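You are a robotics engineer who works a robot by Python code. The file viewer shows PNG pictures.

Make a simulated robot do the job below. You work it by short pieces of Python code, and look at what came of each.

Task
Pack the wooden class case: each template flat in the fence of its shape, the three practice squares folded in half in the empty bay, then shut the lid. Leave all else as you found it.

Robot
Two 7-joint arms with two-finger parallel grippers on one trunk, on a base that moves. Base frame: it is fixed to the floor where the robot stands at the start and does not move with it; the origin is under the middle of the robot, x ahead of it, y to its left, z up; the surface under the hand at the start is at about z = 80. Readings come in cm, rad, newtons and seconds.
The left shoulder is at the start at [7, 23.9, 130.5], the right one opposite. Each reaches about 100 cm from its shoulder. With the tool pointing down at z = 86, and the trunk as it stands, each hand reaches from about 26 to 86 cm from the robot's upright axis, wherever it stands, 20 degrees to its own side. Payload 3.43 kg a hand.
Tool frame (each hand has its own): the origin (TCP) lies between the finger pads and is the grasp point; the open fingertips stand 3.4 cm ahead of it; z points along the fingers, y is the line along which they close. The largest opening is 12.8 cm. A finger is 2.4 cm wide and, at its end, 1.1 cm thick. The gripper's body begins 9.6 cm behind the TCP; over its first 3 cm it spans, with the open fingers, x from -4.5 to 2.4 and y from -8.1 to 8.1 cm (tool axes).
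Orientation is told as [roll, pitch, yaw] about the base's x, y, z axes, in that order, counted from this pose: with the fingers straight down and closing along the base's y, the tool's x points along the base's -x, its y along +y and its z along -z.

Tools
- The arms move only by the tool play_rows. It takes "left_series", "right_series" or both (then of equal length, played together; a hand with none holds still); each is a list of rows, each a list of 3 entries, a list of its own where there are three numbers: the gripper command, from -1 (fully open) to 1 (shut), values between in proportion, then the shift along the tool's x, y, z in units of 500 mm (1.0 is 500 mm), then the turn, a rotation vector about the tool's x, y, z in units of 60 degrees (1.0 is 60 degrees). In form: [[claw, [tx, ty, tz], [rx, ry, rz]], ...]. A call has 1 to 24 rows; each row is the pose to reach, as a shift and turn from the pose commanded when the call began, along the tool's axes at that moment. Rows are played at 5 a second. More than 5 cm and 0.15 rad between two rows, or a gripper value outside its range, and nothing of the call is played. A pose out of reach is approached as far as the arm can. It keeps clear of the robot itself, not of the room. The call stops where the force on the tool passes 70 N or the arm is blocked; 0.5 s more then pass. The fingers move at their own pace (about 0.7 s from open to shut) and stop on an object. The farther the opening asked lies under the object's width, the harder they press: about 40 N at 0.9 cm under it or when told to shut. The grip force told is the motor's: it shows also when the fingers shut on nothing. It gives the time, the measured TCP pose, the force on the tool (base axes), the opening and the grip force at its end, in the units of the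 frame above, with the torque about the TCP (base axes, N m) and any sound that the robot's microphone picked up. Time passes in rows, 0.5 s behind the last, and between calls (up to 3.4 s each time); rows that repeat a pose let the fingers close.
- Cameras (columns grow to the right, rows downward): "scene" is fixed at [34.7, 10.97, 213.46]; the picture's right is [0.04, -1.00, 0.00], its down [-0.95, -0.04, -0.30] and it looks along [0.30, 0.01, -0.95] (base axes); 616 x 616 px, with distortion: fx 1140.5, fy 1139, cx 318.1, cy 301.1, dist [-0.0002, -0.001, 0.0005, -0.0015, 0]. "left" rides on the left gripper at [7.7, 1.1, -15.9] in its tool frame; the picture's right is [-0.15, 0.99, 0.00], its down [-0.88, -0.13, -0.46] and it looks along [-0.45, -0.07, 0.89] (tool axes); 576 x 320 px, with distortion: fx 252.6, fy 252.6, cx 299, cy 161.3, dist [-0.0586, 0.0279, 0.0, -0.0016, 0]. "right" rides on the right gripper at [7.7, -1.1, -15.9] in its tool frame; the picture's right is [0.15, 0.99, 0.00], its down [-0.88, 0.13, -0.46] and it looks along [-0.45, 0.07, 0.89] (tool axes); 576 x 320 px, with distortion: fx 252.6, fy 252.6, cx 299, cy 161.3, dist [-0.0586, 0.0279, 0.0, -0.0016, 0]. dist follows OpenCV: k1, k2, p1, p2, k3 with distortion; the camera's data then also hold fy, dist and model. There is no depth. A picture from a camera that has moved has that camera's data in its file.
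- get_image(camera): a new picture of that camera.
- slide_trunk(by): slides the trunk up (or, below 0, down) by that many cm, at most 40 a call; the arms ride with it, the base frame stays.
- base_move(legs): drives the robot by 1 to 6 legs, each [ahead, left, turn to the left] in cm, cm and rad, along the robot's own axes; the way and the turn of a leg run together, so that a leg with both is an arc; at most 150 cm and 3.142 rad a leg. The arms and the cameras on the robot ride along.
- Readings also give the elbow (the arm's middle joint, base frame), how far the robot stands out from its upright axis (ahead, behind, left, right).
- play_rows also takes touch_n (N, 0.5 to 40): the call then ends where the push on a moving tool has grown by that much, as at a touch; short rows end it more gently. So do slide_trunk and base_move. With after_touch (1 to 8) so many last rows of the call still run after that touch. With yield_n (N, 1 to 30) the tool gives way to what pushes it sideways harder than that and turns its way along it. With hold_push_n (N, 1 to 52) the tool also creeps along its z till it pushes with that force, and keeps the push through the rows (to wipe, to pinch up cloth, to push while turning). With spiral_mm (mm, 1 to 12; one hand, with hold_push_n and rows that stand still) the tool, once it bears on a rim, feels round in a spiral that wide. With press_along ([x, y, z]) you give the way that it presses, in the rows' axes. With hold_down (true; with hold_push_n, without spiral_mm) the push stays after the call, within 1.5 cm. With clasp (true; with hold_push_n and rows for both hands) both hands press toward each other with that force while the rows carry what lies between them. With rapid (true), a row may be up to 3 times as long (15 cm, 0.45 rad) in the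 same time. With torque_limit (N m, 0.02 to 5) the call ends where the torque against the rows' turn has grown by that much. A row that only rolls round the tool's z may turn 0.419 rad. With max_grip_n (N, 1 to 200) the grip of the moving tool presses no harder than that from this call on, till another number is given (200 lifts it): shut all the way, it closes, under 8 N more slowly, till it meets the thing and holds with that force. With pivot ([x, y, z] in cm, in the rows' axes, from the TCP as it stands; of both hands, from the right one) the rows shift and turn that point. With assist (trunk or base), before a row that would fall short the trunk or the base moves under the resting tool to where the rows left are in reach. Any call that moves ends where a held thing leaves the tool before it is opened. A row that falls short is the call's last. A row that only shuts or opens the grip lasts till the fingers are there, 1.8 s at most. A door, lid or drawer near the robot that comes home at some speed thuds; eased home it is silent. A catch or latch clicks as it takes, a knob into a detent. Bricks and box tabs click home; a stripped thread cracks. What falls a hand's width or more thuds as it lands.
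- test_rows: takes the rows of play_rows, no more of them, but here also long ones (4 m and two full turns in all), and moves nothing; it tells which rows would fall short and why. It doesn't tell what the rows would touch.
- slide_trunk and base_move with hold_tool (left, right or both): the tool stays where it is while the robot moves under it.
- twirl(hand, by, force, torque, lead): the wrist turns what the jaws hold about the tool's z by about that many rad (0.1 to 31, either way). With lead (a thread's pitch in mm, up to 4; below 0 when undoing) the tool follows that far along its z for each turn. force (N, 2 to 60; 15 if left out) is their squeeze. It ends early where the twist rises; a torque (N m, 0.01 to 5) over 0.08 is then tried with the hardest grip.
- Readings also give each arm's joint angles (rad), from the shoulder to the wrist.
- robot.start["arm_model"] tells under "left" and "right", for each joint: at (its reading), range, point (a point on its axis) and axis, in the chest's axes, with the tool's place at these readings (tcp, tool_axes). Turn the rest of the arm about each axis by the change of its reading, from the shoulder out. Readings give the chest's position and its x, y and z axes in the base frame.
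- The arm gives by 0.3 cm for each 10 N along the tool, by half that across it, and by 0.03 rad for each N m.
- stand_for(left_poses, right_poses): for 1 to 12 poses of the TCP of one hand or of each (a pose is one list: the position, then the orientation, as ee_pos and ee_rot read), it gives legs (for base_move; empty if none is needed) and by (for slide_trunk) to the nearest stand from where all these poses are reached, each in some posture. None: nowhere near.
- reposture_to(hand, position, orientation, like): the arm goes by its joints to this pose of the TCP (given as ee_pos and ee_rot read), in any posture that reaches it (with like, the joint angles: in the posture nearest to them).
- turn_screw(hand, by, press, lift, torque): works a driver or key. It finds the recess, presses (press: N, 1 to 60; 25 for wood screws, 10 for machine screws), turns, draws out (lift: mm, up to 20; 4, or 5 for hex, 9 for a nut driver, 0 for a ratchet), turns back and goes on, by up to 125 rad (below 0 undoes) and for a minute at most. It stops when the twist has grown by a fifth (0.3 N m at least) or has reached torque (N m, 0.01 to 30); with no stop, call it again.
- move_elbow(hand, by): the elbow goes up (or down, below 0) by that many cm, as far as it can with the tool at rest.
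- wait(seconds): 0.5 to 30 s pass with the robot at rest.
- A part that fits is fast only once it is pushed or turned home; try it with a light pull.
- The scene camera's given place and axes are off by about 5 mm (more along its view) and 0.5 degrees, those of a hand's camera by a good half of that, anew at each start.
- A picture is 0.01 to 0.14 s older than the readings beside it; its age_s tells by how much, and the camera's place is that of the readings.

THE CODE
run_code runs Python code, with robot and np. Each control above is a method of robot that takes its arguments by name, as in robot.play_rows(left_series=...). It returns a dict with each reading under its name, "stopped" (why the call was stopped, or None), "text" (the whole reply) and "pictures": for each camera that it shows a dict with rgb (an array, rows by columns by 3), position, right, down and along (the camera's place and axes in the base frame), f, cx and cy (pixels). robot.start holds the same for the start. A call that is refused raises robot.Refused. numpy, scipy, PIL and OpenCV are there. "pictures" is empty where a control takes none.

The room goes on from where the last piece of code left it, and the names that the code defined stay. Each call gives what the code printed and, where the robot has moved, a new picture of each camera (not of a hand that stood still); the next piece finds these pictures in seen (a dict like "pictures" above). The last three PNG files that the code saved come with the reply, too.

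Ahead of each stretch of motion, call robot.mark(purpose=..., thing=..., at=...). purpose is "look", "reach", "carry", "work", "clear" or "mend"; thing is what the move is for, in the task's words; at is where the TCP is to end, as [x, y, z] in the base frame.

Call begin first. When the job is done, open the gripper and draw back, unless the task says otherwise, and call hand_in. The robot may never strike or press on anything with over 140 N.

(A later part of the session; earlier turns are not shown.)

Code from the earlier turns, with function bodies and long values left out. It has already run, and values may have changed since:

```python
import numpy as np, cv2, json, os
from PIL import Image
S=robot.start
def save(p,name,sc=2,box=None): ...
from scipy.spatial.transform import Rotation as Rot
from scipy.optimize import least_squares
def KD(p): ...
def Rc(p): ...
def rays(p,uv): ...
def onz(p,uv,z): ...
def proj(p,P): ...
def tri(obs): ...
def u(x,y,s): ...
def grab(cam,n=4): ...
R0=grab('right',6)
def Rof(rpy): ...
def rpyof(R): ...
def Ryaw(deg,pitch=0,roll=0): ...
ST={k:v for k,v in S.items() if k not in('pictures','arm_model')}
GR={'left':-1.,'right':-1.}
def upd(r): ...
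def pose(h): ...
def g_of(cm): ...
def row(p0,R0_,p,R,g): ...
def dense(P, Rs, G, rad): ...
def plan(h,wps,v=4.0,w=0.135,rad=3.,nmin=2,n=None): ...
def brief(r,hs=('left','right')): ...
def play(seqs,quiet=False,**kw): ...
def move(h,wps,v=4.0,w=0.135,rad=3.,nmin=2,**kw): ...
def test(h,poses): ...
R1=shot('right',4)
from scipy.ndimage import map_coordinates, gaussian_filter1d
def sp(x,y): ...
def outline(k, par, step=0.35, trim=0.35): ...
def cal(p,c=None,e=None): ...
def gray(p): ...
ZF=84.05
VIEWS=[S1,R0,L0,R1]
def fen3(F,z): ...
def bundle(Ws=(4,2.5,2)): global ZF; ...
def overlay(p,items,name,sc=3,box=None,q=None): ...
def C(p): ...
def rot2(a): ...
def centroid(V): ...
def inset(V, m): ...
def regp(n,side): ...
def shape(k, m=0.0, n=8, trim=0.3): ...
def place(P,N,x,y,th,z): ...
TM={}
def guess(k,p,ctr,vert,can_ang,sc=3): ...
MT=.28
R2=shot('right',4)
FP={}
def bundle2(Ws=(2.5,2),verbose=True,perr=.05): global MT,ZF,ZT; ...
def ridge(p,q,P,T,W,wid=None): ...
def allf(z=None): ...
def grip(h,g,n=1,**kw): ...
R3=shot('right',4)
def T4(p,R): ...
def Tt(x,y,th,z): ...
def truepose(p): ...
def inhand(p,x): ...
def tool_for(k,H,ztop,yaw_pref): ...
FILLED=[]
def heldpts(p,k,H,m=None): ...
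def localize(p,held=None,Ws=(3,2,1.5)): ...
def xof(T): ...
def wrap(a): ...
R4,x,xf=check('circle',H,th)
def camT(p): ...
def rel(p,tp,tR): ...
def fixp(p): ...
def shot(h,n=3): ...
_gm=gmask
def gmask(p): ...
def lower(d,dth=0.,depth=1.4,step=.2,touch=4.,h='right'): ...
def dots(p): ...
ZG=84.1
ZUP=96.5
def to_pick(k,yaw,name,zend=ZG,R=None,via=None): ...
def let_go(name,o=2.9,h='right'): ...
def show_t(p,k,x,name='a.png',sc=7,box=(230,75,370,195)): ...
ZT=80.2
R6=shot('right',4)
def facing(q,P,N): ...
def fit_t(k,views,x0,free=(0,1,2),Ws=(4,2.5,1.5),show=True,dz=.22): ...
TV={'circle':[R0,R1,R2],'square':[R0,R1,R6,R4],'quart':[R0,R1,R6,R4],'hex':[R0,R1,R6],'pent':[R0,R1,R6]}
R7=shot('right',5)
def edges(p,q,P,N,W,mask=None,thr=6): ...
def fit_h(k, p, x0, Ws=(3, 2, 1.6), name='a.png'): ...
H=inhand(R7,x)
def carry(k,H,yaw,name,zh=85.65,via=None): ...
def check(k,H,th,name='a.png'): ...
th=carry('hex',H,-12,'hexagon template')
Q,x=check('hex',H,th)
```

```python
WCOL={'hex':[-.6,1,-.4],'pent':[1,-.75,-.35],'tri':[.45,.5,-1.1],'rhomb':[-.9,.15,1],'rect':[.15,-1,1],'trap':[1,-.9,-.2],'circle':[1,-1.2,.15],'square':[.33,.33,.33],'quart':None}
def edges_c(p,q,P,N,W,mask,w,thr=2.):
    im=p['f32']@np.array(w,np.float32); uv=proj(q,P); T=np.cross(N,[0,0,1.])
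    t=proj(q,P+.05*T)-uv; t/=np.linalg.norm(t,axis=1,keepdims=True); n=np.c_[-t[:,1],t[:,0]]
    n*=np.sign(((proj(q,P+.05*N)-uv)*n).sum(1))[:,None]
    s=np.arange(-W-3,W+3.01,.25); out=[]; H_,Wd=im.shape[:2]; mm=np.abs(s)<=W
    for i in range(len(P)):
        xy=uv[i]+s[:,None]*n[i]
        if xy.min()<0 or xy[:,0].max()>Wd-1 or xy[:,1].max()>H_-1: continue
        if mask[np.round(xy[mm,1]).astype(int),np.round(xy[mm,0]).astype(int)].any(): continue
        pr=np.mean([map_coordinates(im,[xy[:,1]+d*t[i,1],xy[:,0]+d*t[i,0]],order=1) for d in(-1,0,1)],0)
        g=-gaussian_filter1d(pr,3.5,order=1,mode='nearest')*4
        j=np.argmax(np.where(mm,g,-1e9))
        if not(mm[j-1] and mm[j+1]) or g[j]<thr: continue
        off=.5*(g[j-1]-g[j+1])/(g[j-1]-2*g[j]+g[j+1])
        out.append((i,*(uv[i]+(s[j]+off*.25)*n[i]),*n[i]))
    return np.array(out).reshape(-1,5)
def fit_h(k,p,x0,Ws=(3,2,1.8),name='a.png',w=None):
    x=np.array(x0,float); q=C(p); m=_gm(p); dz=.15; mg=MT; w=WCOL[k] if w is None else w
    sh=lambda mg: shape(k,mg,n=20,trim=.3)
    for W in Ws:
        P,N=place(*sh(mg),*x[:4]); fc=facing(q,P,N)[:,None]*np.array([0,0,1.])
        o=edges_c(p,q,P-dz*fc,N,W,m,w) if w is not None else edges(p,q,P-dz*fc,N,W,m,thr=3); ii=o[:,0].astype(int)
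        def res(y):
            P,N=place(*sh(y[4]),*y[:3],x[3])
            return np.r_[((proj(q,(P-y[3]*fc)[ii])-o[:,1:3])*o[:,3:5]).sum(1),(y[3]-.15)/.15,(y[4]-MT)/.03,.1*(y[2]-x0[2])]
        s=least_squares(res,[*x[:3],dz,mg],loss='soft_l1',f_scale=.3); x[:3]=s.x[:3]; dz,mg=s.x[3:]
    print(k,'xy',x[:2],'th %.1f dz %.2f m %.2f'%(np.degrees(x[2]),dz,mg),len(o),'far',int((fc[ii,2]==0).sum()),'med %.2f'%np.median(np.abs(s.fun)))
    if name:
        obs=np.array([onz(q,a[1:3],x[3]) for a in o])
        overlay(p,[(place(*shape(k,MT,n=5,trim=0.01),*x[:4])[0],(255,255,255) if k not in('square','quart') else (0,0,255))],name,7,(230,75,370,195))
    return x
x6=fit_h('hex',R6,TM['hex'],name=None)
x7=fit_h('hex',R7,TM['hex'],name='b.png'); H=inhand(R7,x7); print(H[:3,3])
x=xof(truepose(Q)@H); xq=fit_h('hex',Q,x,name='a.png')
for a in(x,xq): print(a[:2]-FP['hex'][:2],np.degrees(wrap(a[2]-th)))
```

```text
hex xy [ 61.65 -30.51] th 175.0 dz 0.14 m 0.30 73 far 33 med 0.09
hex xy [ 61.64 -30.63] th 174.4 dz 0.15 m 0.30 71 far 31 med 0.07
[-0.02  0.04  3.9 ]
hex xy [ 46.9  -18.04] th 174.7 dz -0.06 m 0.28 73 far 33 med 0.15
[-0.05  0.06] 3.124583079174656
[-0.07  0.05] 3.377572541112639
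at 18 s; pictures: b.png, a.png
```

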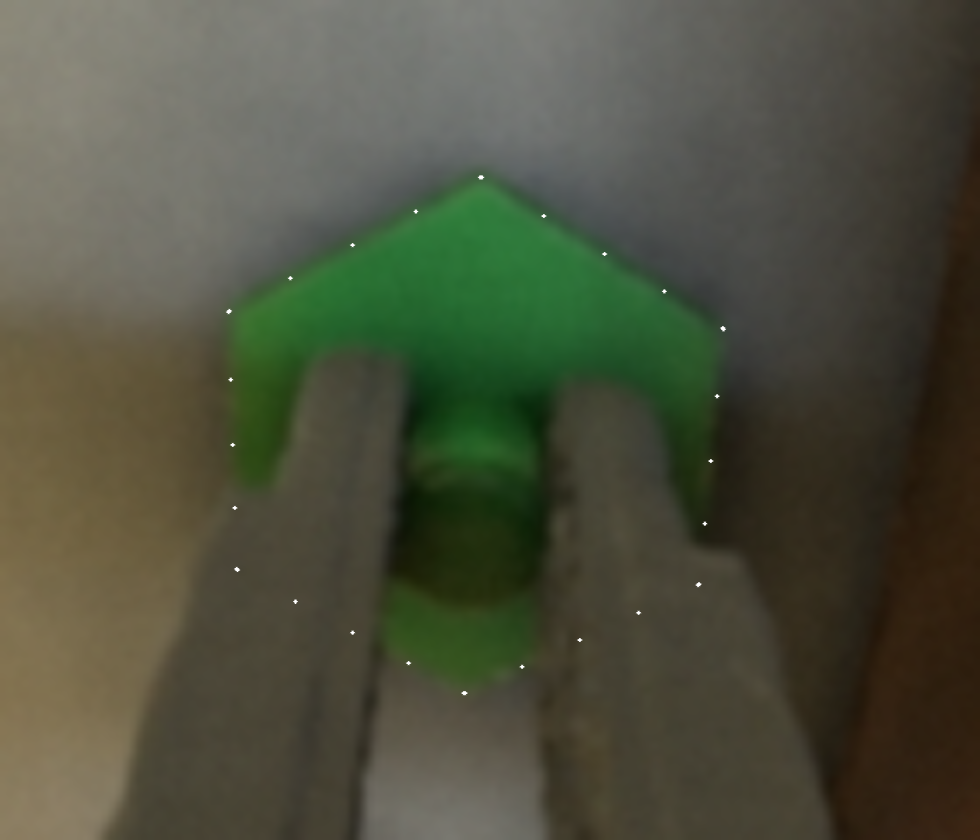

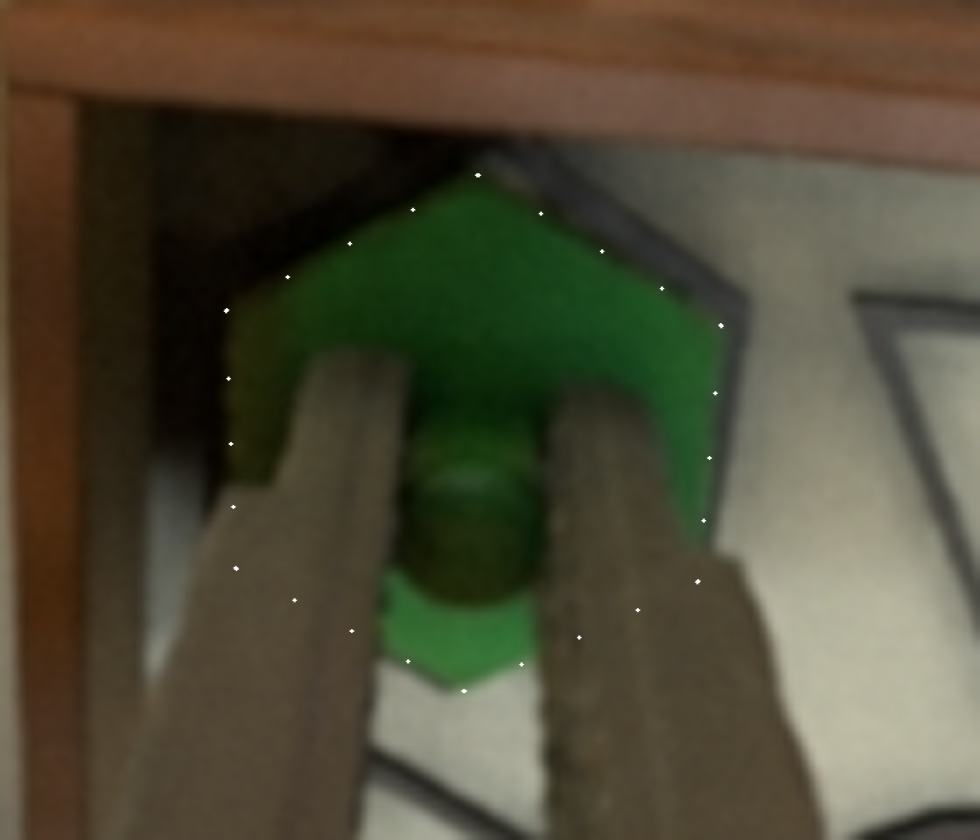

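```python
def lower(k,x,th,depth=1.3,touch=4.,h='right',piv=None):
    p0,R_=pose(h); dth=wrap(th-x[2]); D=Rot.from_euler('z',dth).as_matrix(); Rn=D@R_
    c=np.array([x[0],x[1],p0[2]]); p1=np.array([FP[k][0],FP[k][1],p0[2]])+D@(p0-c)
    zs=np.r_[.1,np.arange(.25,depth+.01,.175)]
    return play({h:[(p1-[0,0,z],Rn,GR[h]) for z in zs]},touch_n=touch)
r=lower('hex',(x+xq)/2,th)
Q,x=check('hex',H,th); xq=fit_h('hex',Q,x,name=None); print(xq[:2]-FP['hex'][:2],np.degrees(wrap(xq[2]-th)))
```

```text
t=20.1 stopped=stopped in row 7 (right hand): the force on the tool changed by as much as was asked; the commanded pose now lies on the row's line, as far along as the tool got
 right pos [47.07, -18.08, 88.71] rpy [ -0.2   0.2 -15.6] F [0.2, 0.0, 0.4] T [-0.01, 0.05, 0.01] open 1.63 grip 23.0 q [ 1.32  0.72 -1.8   2.12 -1.94  1.34 -1.41]
  right joints allow a turn about the tool's z of: [4.712, -1.745]
  stopped in row 7 (right hand): the force on the tool changed by as much as was asked; the commanded pose now lies on the row's line, as far along as the tool got
localize 68 [-0.03 -0.02 -0.05] [-0.01 -0.    0.03] med 0.07
by grip: off [0.1  0.02] -0.5 deg z 84.76 tilt [-0.04  0.  ]
hex xy [ 47.08 -18.06] th 170.9 dz -0.02 m 0.29 65 far 26 med 0.15
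[0.11 0.02] -0.38188501945952397
at 20 s; pictures: scene, right, a.png
```

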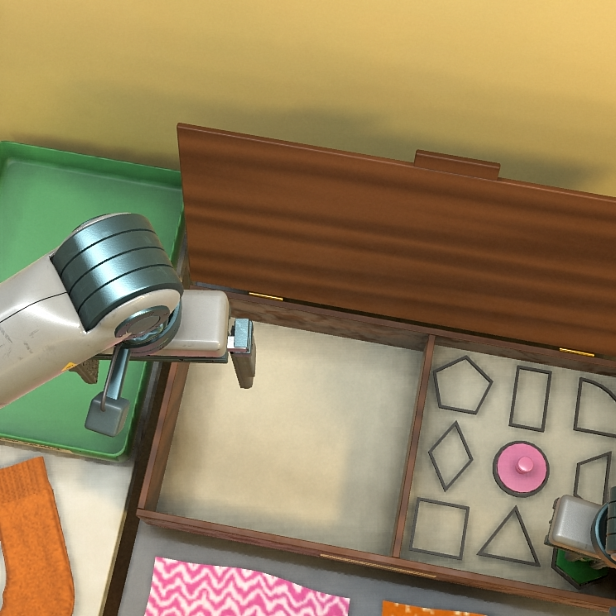

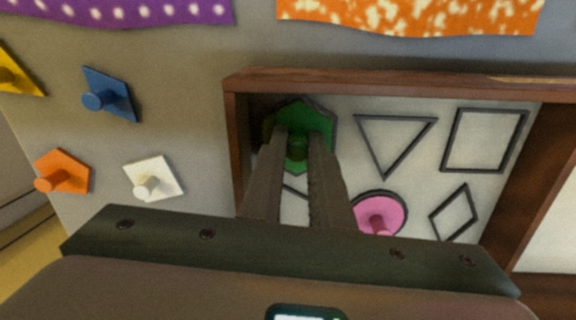

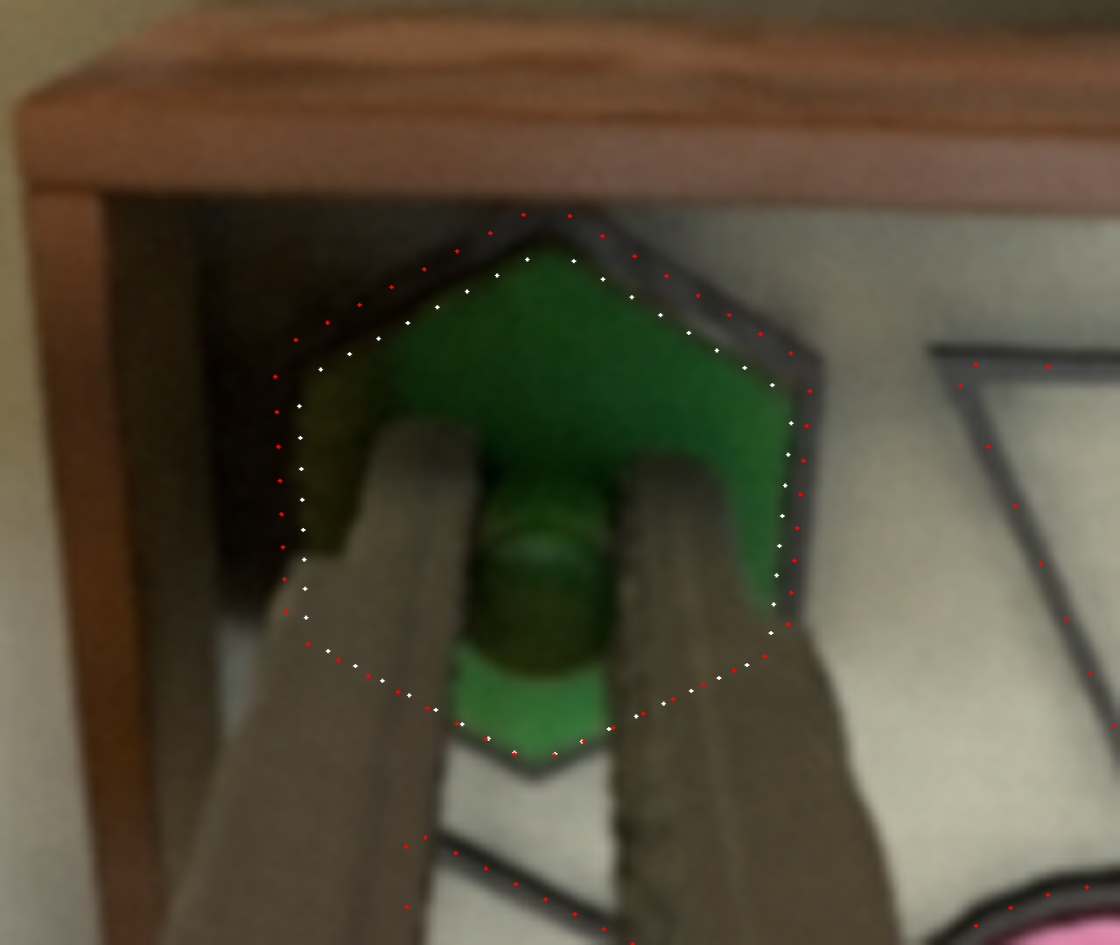

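```python
CMD={}; LOG=[]
def play(seqs,quiet=False,**kw):
    N=len(next(iter(seqs.values()))); i=0
    while i<N:
        j=min(N,i+24); a={}; base={}
        for h,sq in seqs.items():
            base[h]=CMD.get(h) or pose(h); a[h+'_series']=[row(*base[h],*x) for x in sq[i:j]]
        r=upd(robot.play_rows(**a,**kw))
        for h,sq in seqs.items():
            GR[h]=sq[j-1][2]; pm,Rm=pose(h)
            if r['stopped'] or any(k in kw for k in('hold_push_n','yield_n','assist')) or np.linalg.norm(pm-sq[j-1][0])>.5:
                CMD[h]=None
                if r['stopped'] and 'touch_n' in kw and np.linalg.norm(pm[:2]-sq[j-1][0][:2])<.25:
                    CMD[h]=(np.array([*sq[j-1][0][:2],pm[2]]),sq[j-1][1])
            else: CMD[h]=(np.array(sq[j-1][0]),sq[j-1][1])
            if CMD[h]: 
                LOG.append((h,pm-CMD[h][0],np.degrees(Rot.from_matrix(Rm@CMD[h][1].T).as_rotvec())))
                if not quiet and j==N or r['stopped']: print('  track err',LOG[-1][1],LOG[-1][2])
        i=j
        if r['stopped']: break
    if not quiet: brief(r,tuple(seqs))
    return r
def brief(r,hs=('left','right')):
    s='t=%s stopped=%s'%(r.get('t'),r.get('stopped'))
    for h in hs:
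        s+='\n %s pos %s rpy %s F %s T %s open %s grip %s q %s'%(h,ST[h+'_ee_pos'],np.round(np.degrees(ST[h+'_ee_rot']),1),ST[h+'_wrist_force'],ST[h+'_ft_torque'],ST[h+'_opening'],ST[h+'_finger_force'],np.round(ST[h+'_joint angles'],2))
    for k in r:
        if k not in S and 'mean force' not in k and 'joints allow' not in k and not k.startswith('stopped'): s+='\n  %s: %s'%(k,r[k])
    print(s)
QH=Q
TM['pent']=fit_t('pent',[R0,R1,R6,QH],TM['pent']); TM['rhomb']=fit_t('rhomb',[R1,R3,QH],TM['rhomb']); TM['tri']=fit_t('tri',[R1,QH],TM['tri']); TM['square']=fit_t('square',[R0,R1,R6,R4,QH],TM['square'])
let_go('hexagon template'); FILLED.append('hex')
r=to_pick('square',-6,'square template')
Ra=shot('right',4); localize(Ra); x=fit_h('square',Ra,TM['square']); print(x[:2]-truepose(Ra)[:2,3])
```

```text
pent xy [ 49.64 -45.53] th 92.9 z 80.16 m 0.281 [40, 14, 13, 33] med 0.31
rhomb xy [ 42.08 -35.85] th -152.4 z 80.16 m 0.281 [24, 14, 21] med 0.28
tri xy [ 38.9  -44.83] th 44.4 z 80.16 m 0.281 [23, 11] med 0.16
square xy [ 51.81 -35.34] th 98.1 z 80.16 m 0.281 [32, 29, 18, 29, 28] med 0.12
t=20.9 stopped=None
 right pos [47.07, -18.06, 88.73] rpy [ -0.2   0.2 -15.6] F [0.3, 0.2, 0.3] T [-0.03, 0.04, 0.01] open 2.83 grip 0.1 q [ 1.32  0.72 -1.8   2.11 -1.94  1.34 -1.41]
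  track err [-0.05 -0.08  0.  ] [ 0.1  -0.13 -0.19]
t=23.9 stopped=None
 right pos [51.76, -35.42, 84.1] rpy [ 0.1 -0.1 -6.2] F [-0.7, -0.7, 2.7] T [-0.04, 0.06, 0.0] open 3.7 grip 0.3 q [ 1.29  1.   -1.84  1.87 -1.89  1.14 -2.07]
localize 12 [-0.   -0.07 -0.07] [-0.01  0.   -0.  ] med 0.04
square xy [ 51.81 -35.36] th 97.2 dz 0.17 m 0.26 48 far 28 med 0.19
[0.   0.12]
at 24 s; pictures: scene, right, a.png
```

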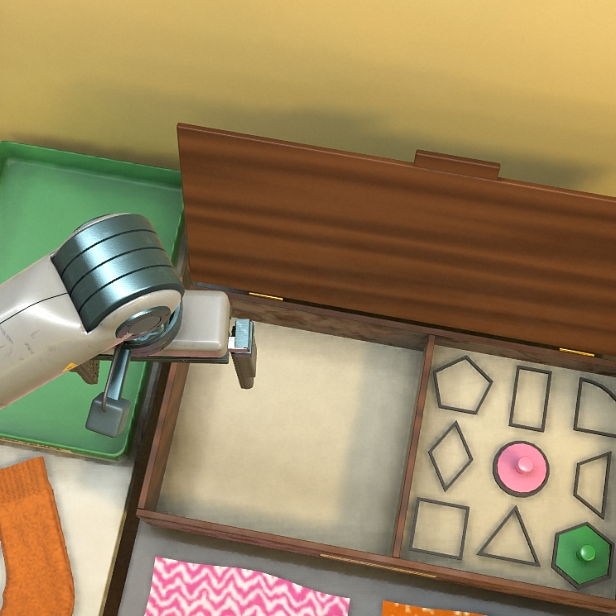

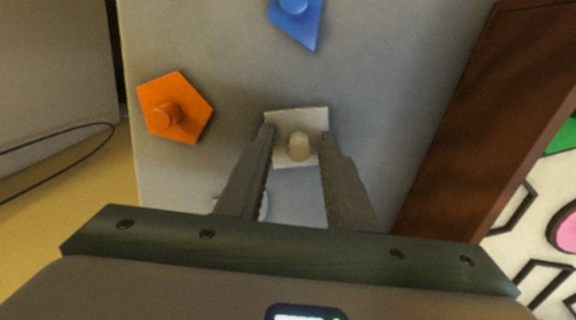

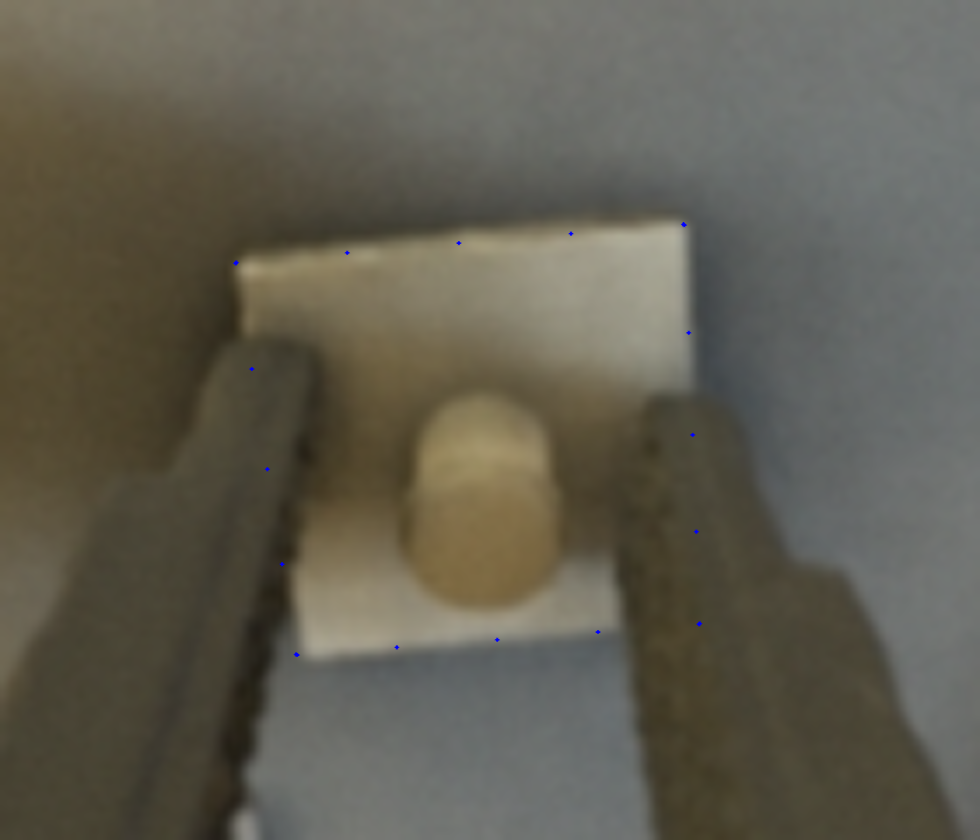

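```python
def take(k,x0):
    grip('right',1.,max_grip_n=25)
    p=shot('right',5); localize(p); x=fit_h(k,p,x0,name='b.png'); H=inhand(p,x); print('in hand',H[:3,3])
    assert 1.3<ST['right_opening']<1.9
    return H,p
def hover(k,H,th):
    Q,x=check(k,H,th); xq=fit_h(k,Q,x,Ws=(2,1.8),name=None); print('by picture',xq[:2]-FP[k][:2],np.degrees(wrap(xq[2]-th))); return Q,x,xq
RA={'square':Ra}
H,Rb=take('square',x)
th=carry('square',H,-22,'square template')
Q,x,xq=hover('square',H,th)
```

```text
t=24.9 stopped=None
 right pos [51.8, -35.33, 84.11] rpy [ 0.1 -0.1 -6.1] F [-0.2, 0.2, 3.5] T [-0.02, 0.03, 0.0] open 1.63 grip 15.3 q [ 1.29  1.   -1.83  1.87 -1.89  1.14 -2.07]
localize 12 [ 0.01 -0.07 -0.06] [-0.01  0.   -0.01] med 0.02
square xy [ 51.81 -35.39] th 97.1 dz 0.20 m 0.27 47 far 27 med 0.22
in hand [0.02 0.01 3.88]
to [49.42 -2.14 89.53] yaw -22.0
  track err [-0.1   0.09 -0.04] [-0.04 -0.18  0.24]
t=28.9 stopped=None
 right pos [49.32, -2.05, 89.49] rpy [  0.1  -0.2 -21.7] F [-0.3, 0.5, 0.2] T [-0.05, -0.04, -0.01] open 1.6 grip 23.4 q [ 1.33  0.34 -1.76  1.91 -1.88  1.39 -1.14]
localize 16 [-0.03  0.06 -0.07] [ 0.03  0.   -0.02] med 0.09
by grip: off [-0.1   0.15] 0.2 deg z 85.56 tilt [-0.2   0.01]
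square xy [49.2  -1.83] th 83.7 dz -0.21 m 0.30 51 far 31 med 0.10
by picture [-0.21  0.28] 2.3291343500480504
at 29 s; pictures: scene, right, b.png, a.png
```

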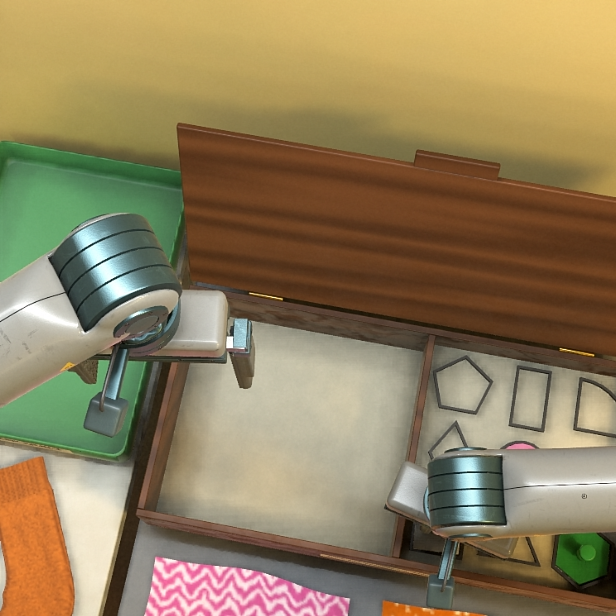

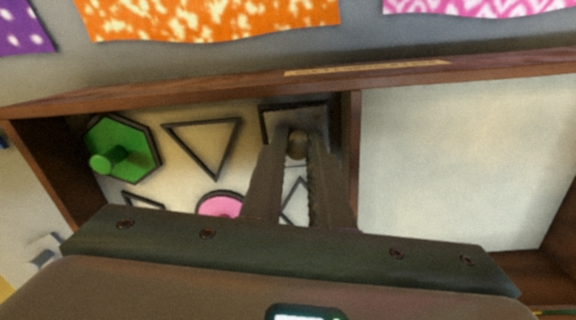

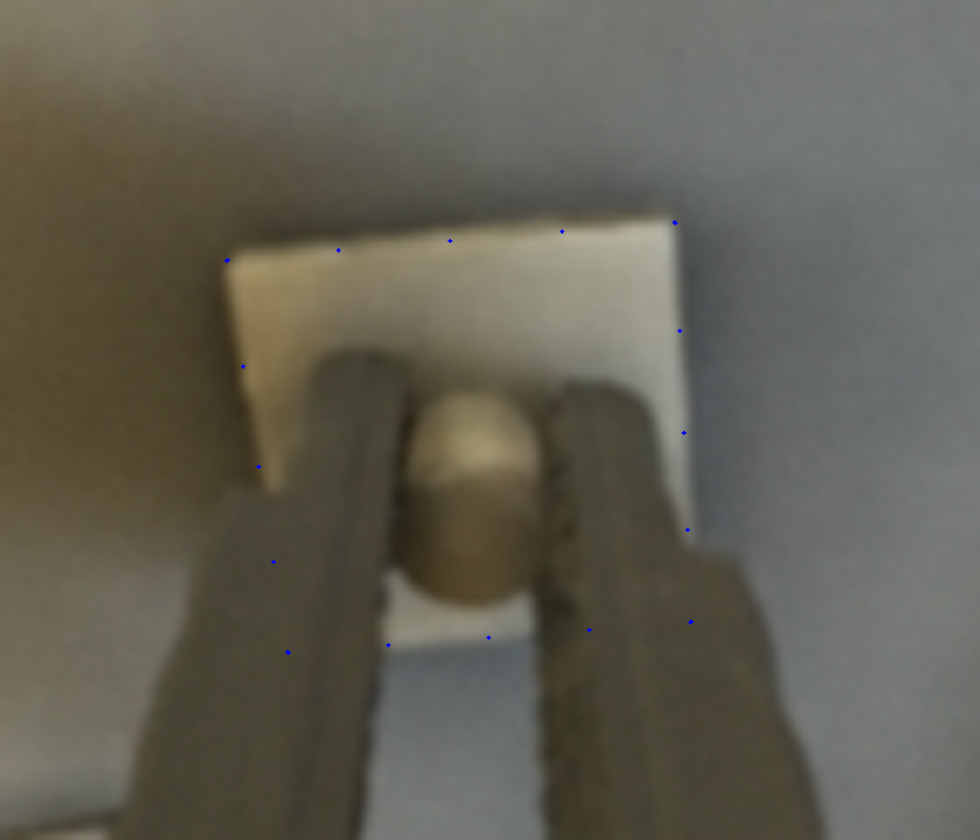

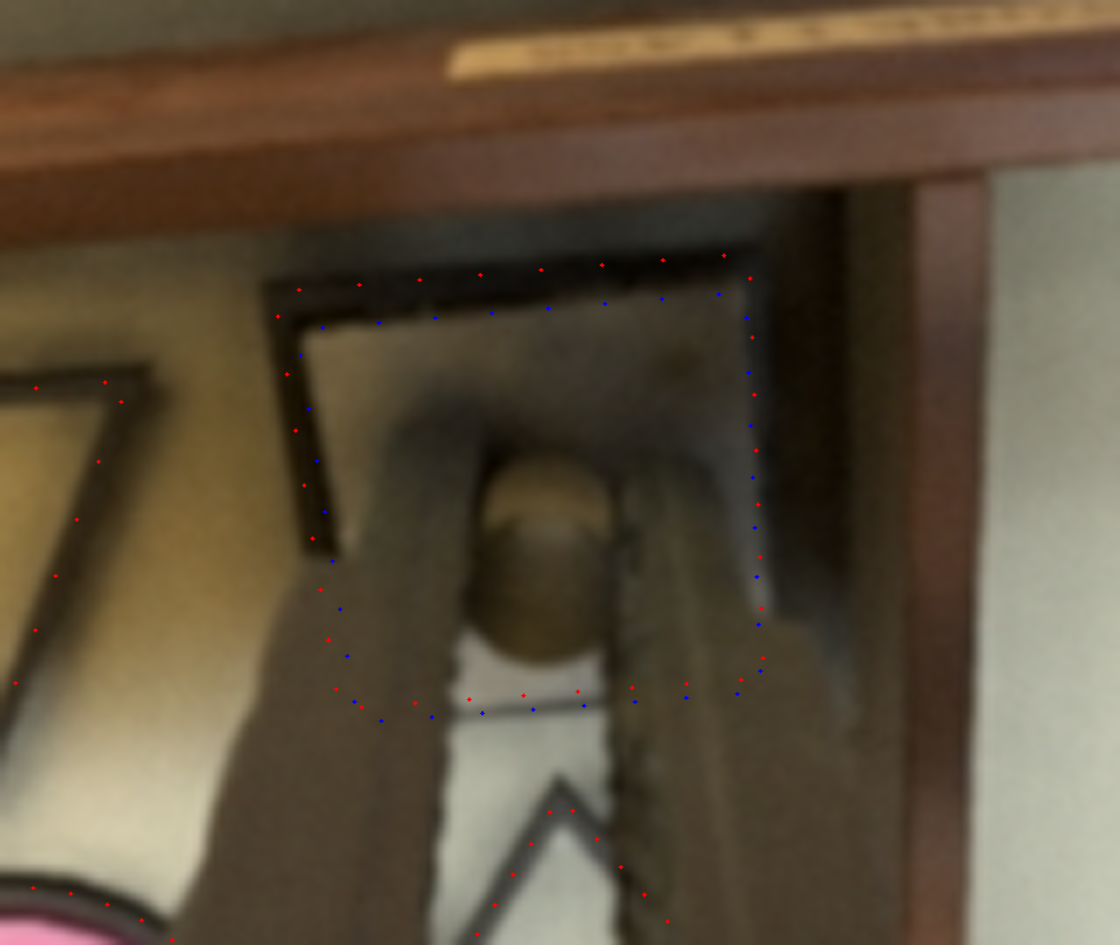

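```python
def lower(k,x,th,depth=1.3,touch=4.,h='right',keep=.35):
    p0,R_=pose(h); dth=wrap(th-x[2]); D=Rot.from_euler('z',dth).as_matrix(); Rn=D@R_
    c=np.array([x[0],x[1],p0[2]]); p1=np.array([FP[k][0],FP[k][1],p0[2]])+D@(p0-c)
    if CMD.get(h): p1[:2]-=keep*(p0-CMD[h][0])[:2]
    zs=np.r_[.05,np.arange(.2,depth+.01,.18)]
    return play({h:[(p1-[0,0,z],Rn,GR[h]) for z in zs]},touch_n=touch)
xm=xq.copy(); xm[:2]=FP['square'][:2]+[-.18,.26]; H=inhand(Q,xm)
r=lower('square',xm,th)
Q,x,xq=hover('square',H,th)
```

```text
track err [-0.05 -0.02  0.  ] [-0.19  0.15  0.04]
t=30.4 stopped=stopped in row 5 (right hand): the force on the tool changed by as much as was asked; the commanded pose now lies on the row's line, as far along as the tool got
 right pos [49.48, -2.36, 89.1] rpy [ -0.1  -0.2 -24. ] F [0.3, 0.8, 0.1] T [0.07, 0.05, -0.01] open 1.6 grip 22.6 q [ 1.33  0.35 -1.76  1.9  -1.89  1.4  -1.11]
localize 16 [-0.05  0.05 -0.04] [ 0.01  0.   -0.  ] med 0.06
by grip: off [-0.04 -0.07] 0.1 deg z 85.19 tilt [0.1  0.15]
square xy [49.35 -2.18] th 81.5 dz -0.08 m 0.32 50 far 30 med 0.09
by picture [-0.06 -0.07] 0.12480971019152572
at 30 s; pictures: scene, right, a.png
```

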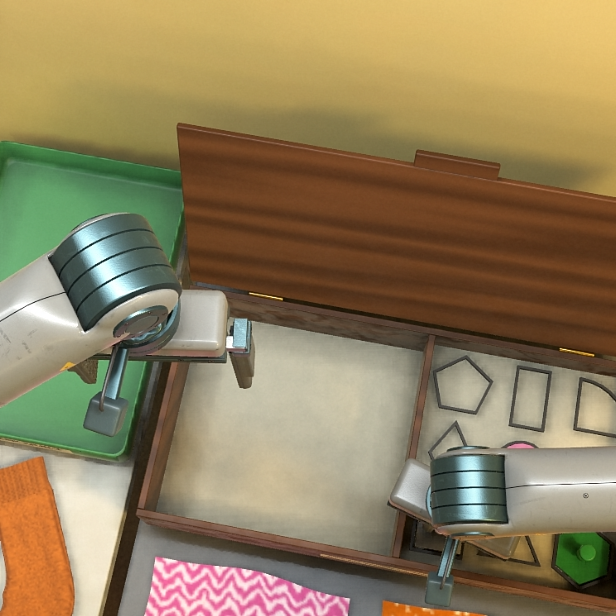

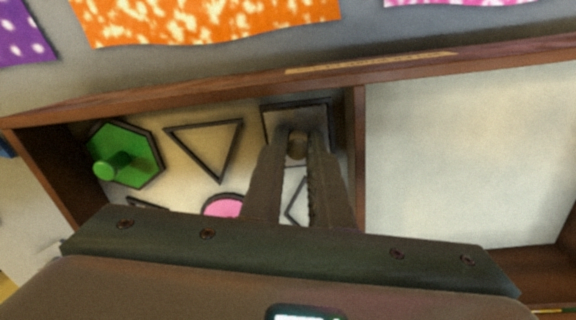

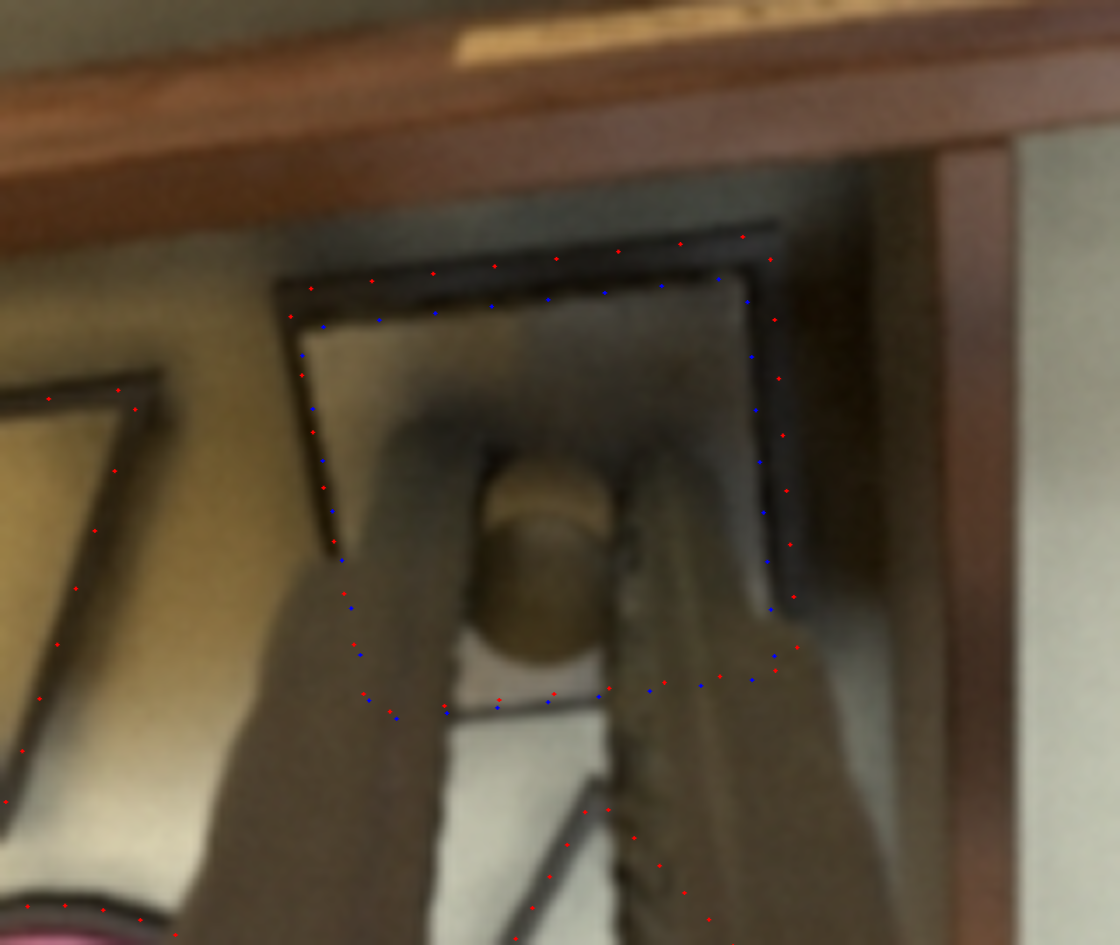

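```python
def nudge(d,dth=0.,depth=.85,touch=4.,h='right'):
    p0,R_=pose(h); pc,Rc_=CMD.get(h) or (p0,R_); Rn=Rot.from_euler('z',dth).as_matrix()@Rc_
    p1=np.array([pc[0]+d[0],pc[1]+d[1],p0[2]])
    return play({h:[(p1-[0,0,z],Rn,GR[h]) for z in np.r_[-.05,np.arange(.05,depth+.01,.16)]]},touch_n=touch)
robot.mark(purpose='mend',thing='square template',at=[49.55,-2.25,88.7])
r=nudge([.07,.11])
Q,x,xq=hover('square',H,th)
```

```text
track err [-0.09 -0.05  0.  ] [-0.19  0.15  0.04]
t=31.9 stopped=stopped in row 5 (right hand): the force on the tool changed by as much as was asked; the commanded pose now lies on the row's line, as far along as the tool got
 right pos [49.51, -2.28, 89.06] rpy [ -0.1  -0.2 -24. ] F [-0.7, 0.2, -0.9] T [-0.01, -0.05, 0.01] open 1.6 grip 22.6 q [ 1.32  0.34 -1.76  1.9  -1.89  1.4  -1.12]
localize 15 [-0.03  0.06 -0.05] [ 0.01  0.   -0.  ] med 0.04
by grip: off [-0.    0.01] 0.1 deg z 85.14 tilt [0.16 0.17]
square xy [49.37 -2.12] th 81.8 dz -0.13 m 0.32 50 far 30 med 0.11
by picture [-0.04 -0.01] 0.48875720636549785
at 32 s; pictures: scene, a.png
```

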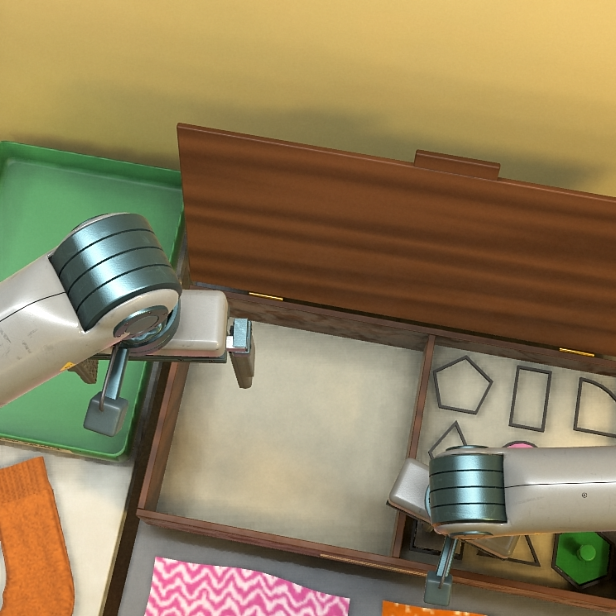

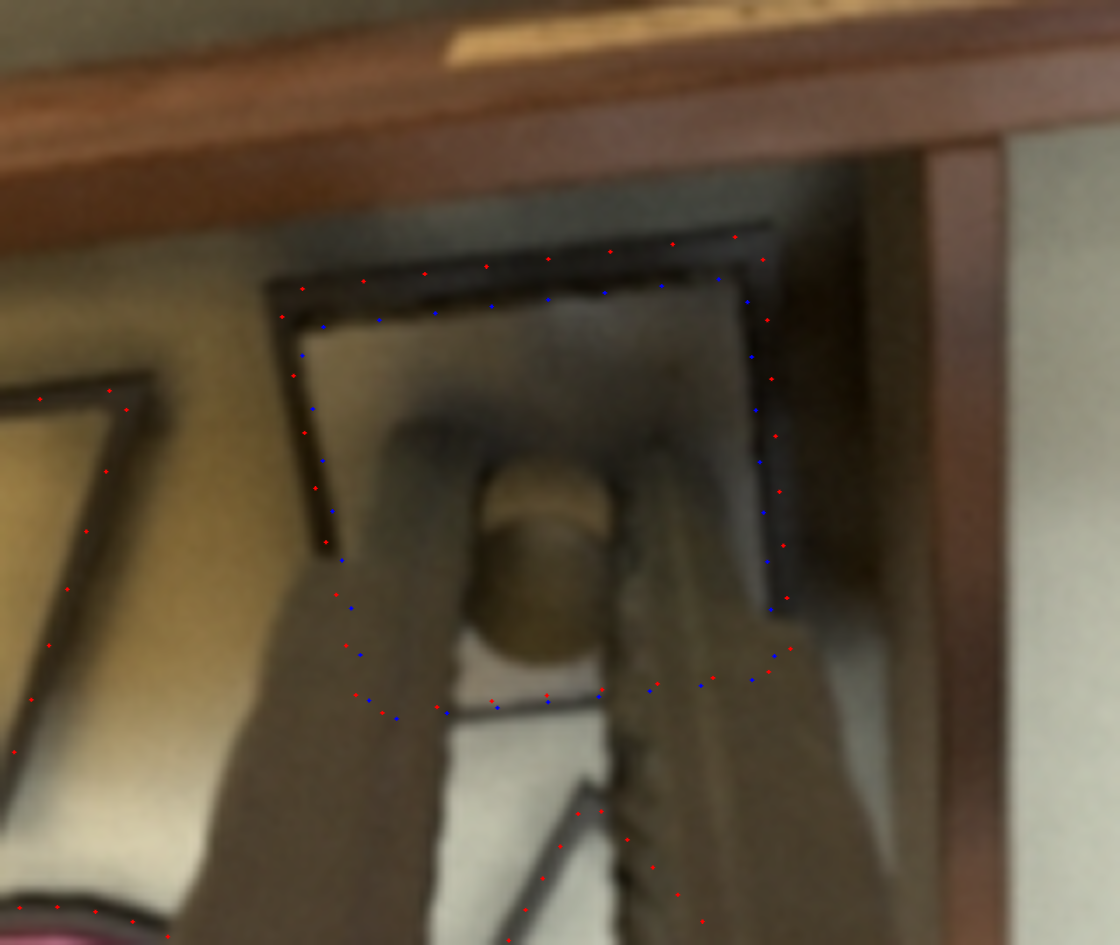

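```python
Q2=shot('right',12); localize(Q2,('square',H))
def bright(p,box,sc,gam=.55,name='a.png',items=()):
    im=p['f32'][box[1]:box[3],box[0]:box[2]]; im=np.clip((im/np.percentile(im,99.5))**gam*255,0,255)
    im=np.clip(cv2.resize(im,None,fx=sc,fy=sc,interpolation=cv2.INTER_CUBIC),0,255).astype(np.uint8); q=C(p)
    for P,col in items:
        for a in proj(q,np.array(P).reshape(-1,3)): cv2.circle(im,(int((a[0]-box[0]+.5)*sc),int((a[1]-box[1]+.5)*sc)),2,col,-1)
    Image.fromarray(im).save(name)
def fence_edges(k,n=6):
    return [(place(*shape(k,-.15,n,.01),*FP[k],ZF+.21)[0],(255,0,0)),(place(*shape(k,-.15,n,.01),*FP[k],ZF-.21)[0],(255,160,0)),(place(*shape(k,.15,n,.01),*FP[k],ZF+.21)[0],(0,255,0))]
bright(Q2,(245,85,345,180),12,items=fence_edges('square'))
bright(Rb,(245,85,345,180),12,gam=1,name='b.png')
g=gray(Q2)
print(np.round(g[94:116,299])); print(np.round(g[160:172,297])); print(np.round(g[128,256:272])); print(np.round(g[122,320:338]))
g=gray(Rb); print(np.round(g[102:116,299])); print(np.round(g[160:172,297])); print(np.round(g[128,256:272])); print(np.round(g[122,320:338]))
```

```text
localize 15 [-0.03  0.05 -0.05] [ 0.01  0.   -0.  ] med 0.05
[59. 59. 60. 61. 58. 49. 34. 24. 23. 21. 19. 17. 25. 42. 59. 65. 63. 60. 58. 55. 52. 51.]
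[ 84. 104. 111. 108.  95.  68.  70. 108. 134. 142. 146. 149.]
[71. 71. 70. 69. 64. 50. 31. 20. 24. 45. 67. 74. 75. 72. 70. 67.]
[40. 42. 44. 46. 48. 49. 42. 23. 11. 15. 17. 17. 17. 18. 17. 17. 18. 18.]
[ 82.  79.  77.  74.  78.  99. 125. 141. 142. 139. 136. 135. 134. 132.]
[ 67.  84. 116. 133. 136. 131. 113.  96.  92.  91.  92.  96.]
[ 60.  59.  57.  55.  52.  50.  47.  47.  73. 104. 108. 102. 101.  99.  96.  92.]
[147. 149. 151. 153. 153. 153. 138. 101.  78.  78.  80.  82.  83.  86.  89.  91.  93.  93.]
at 32 s; pictures: a.png, b.png
```

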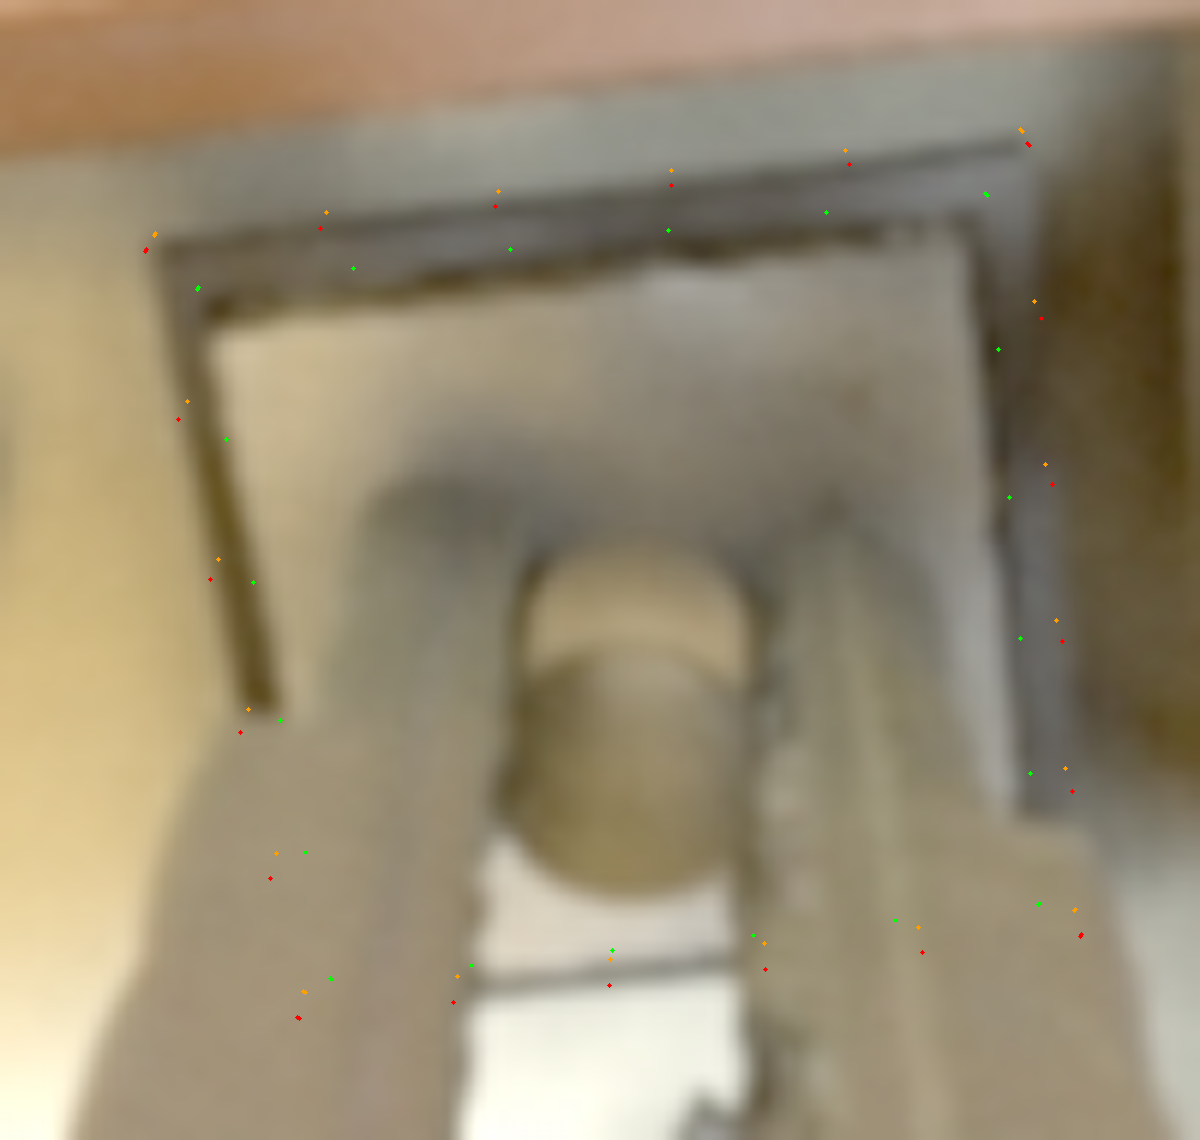

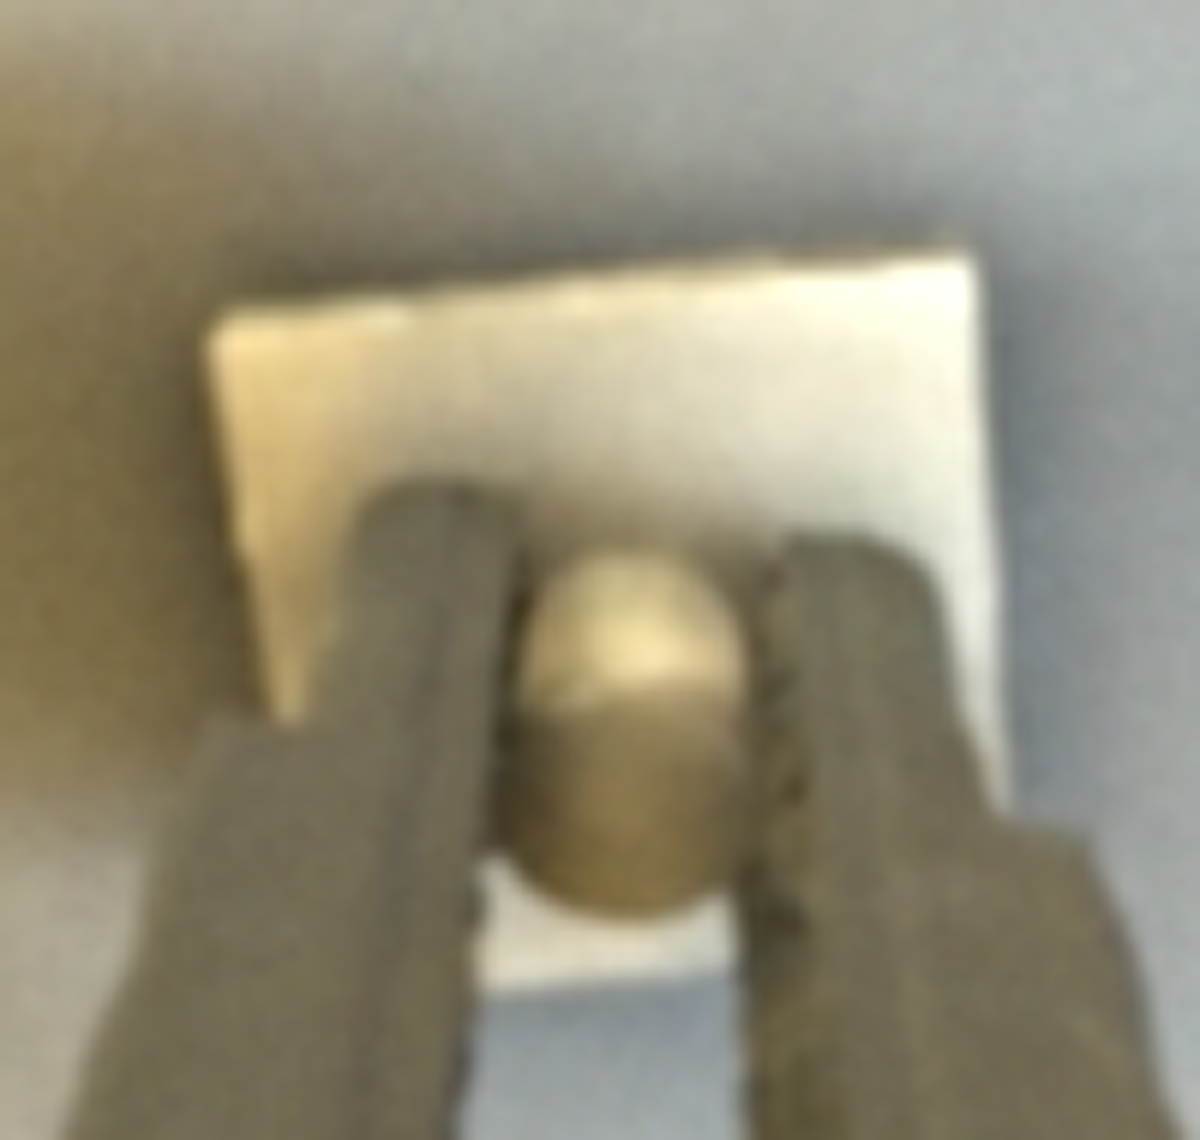

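```python
r=upd(robot.play_rows(right_series=[[1.,[0,0,0],[0,0,0]]]*2,hold_push_n=8,spiral_mm=2.5)); CMD['right']=None
brief(r,('right',)); print(r['text'][-600:])
Q3=shot('right',8); localize(Q3,('square',H)); print(xof(truepose(Q3)@H))
bright(Q3,(245,85,345,180),12,items=fence_edges('square'))
```

```text
t=38.9 stopped=stopped in row 2 (right hand): it sank and bears again, or is held from two sides; the commanded pose is now the measured one
 right pos [49.31, -2.04, 88.99] rpy [ -0.2  -0.9 -23.5] F [-0.3, -3.3, 0.6] T [-0.19, -0.03, -0.07] open 1.6 grip 23.0 q [ 1.32  0.34 -1.77  1.9  -1.9   1.4  -1.11]
  the right tool went since the first touch: [-0.2, 0.19, -0.01]
_joint angles: [1.325, 0.335, -1.766, 1.904, -1.902, 1.403, -1.107]
right_elbow: [47.1, -35.0, 119.8]
right joints allow a turn about the tool's z of: [4.363, -1.92]
the right tool went since the first touch: [-0.2, 0.19, -0.01]
trunk travel left (down, up): [-78.6, 15.4]
robot x, y, heading: [-0.13, -0.04, -0.001]
stands out: [64.0, 30.0, 60.0, 42.0]
chest position: [0.57, 0.11, 130.5]
chest axes: [[1.0, 0.0003, -0.0044], [-0.0003, 1.0, -0.0008], [0.0044, 0.0008, 1.0]]
stopped in row 2 (right hand): it sank and bears again, or is held from two sides; the commanded pose is now the measured one
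localize 16 [-0.05  0.05 -0.06] [ 0.01 -0.   -0.01] med 0.05
[49.25 -1.88  1.43 85.06  0.28]
at 39 s; pictures: scene, a.png
```

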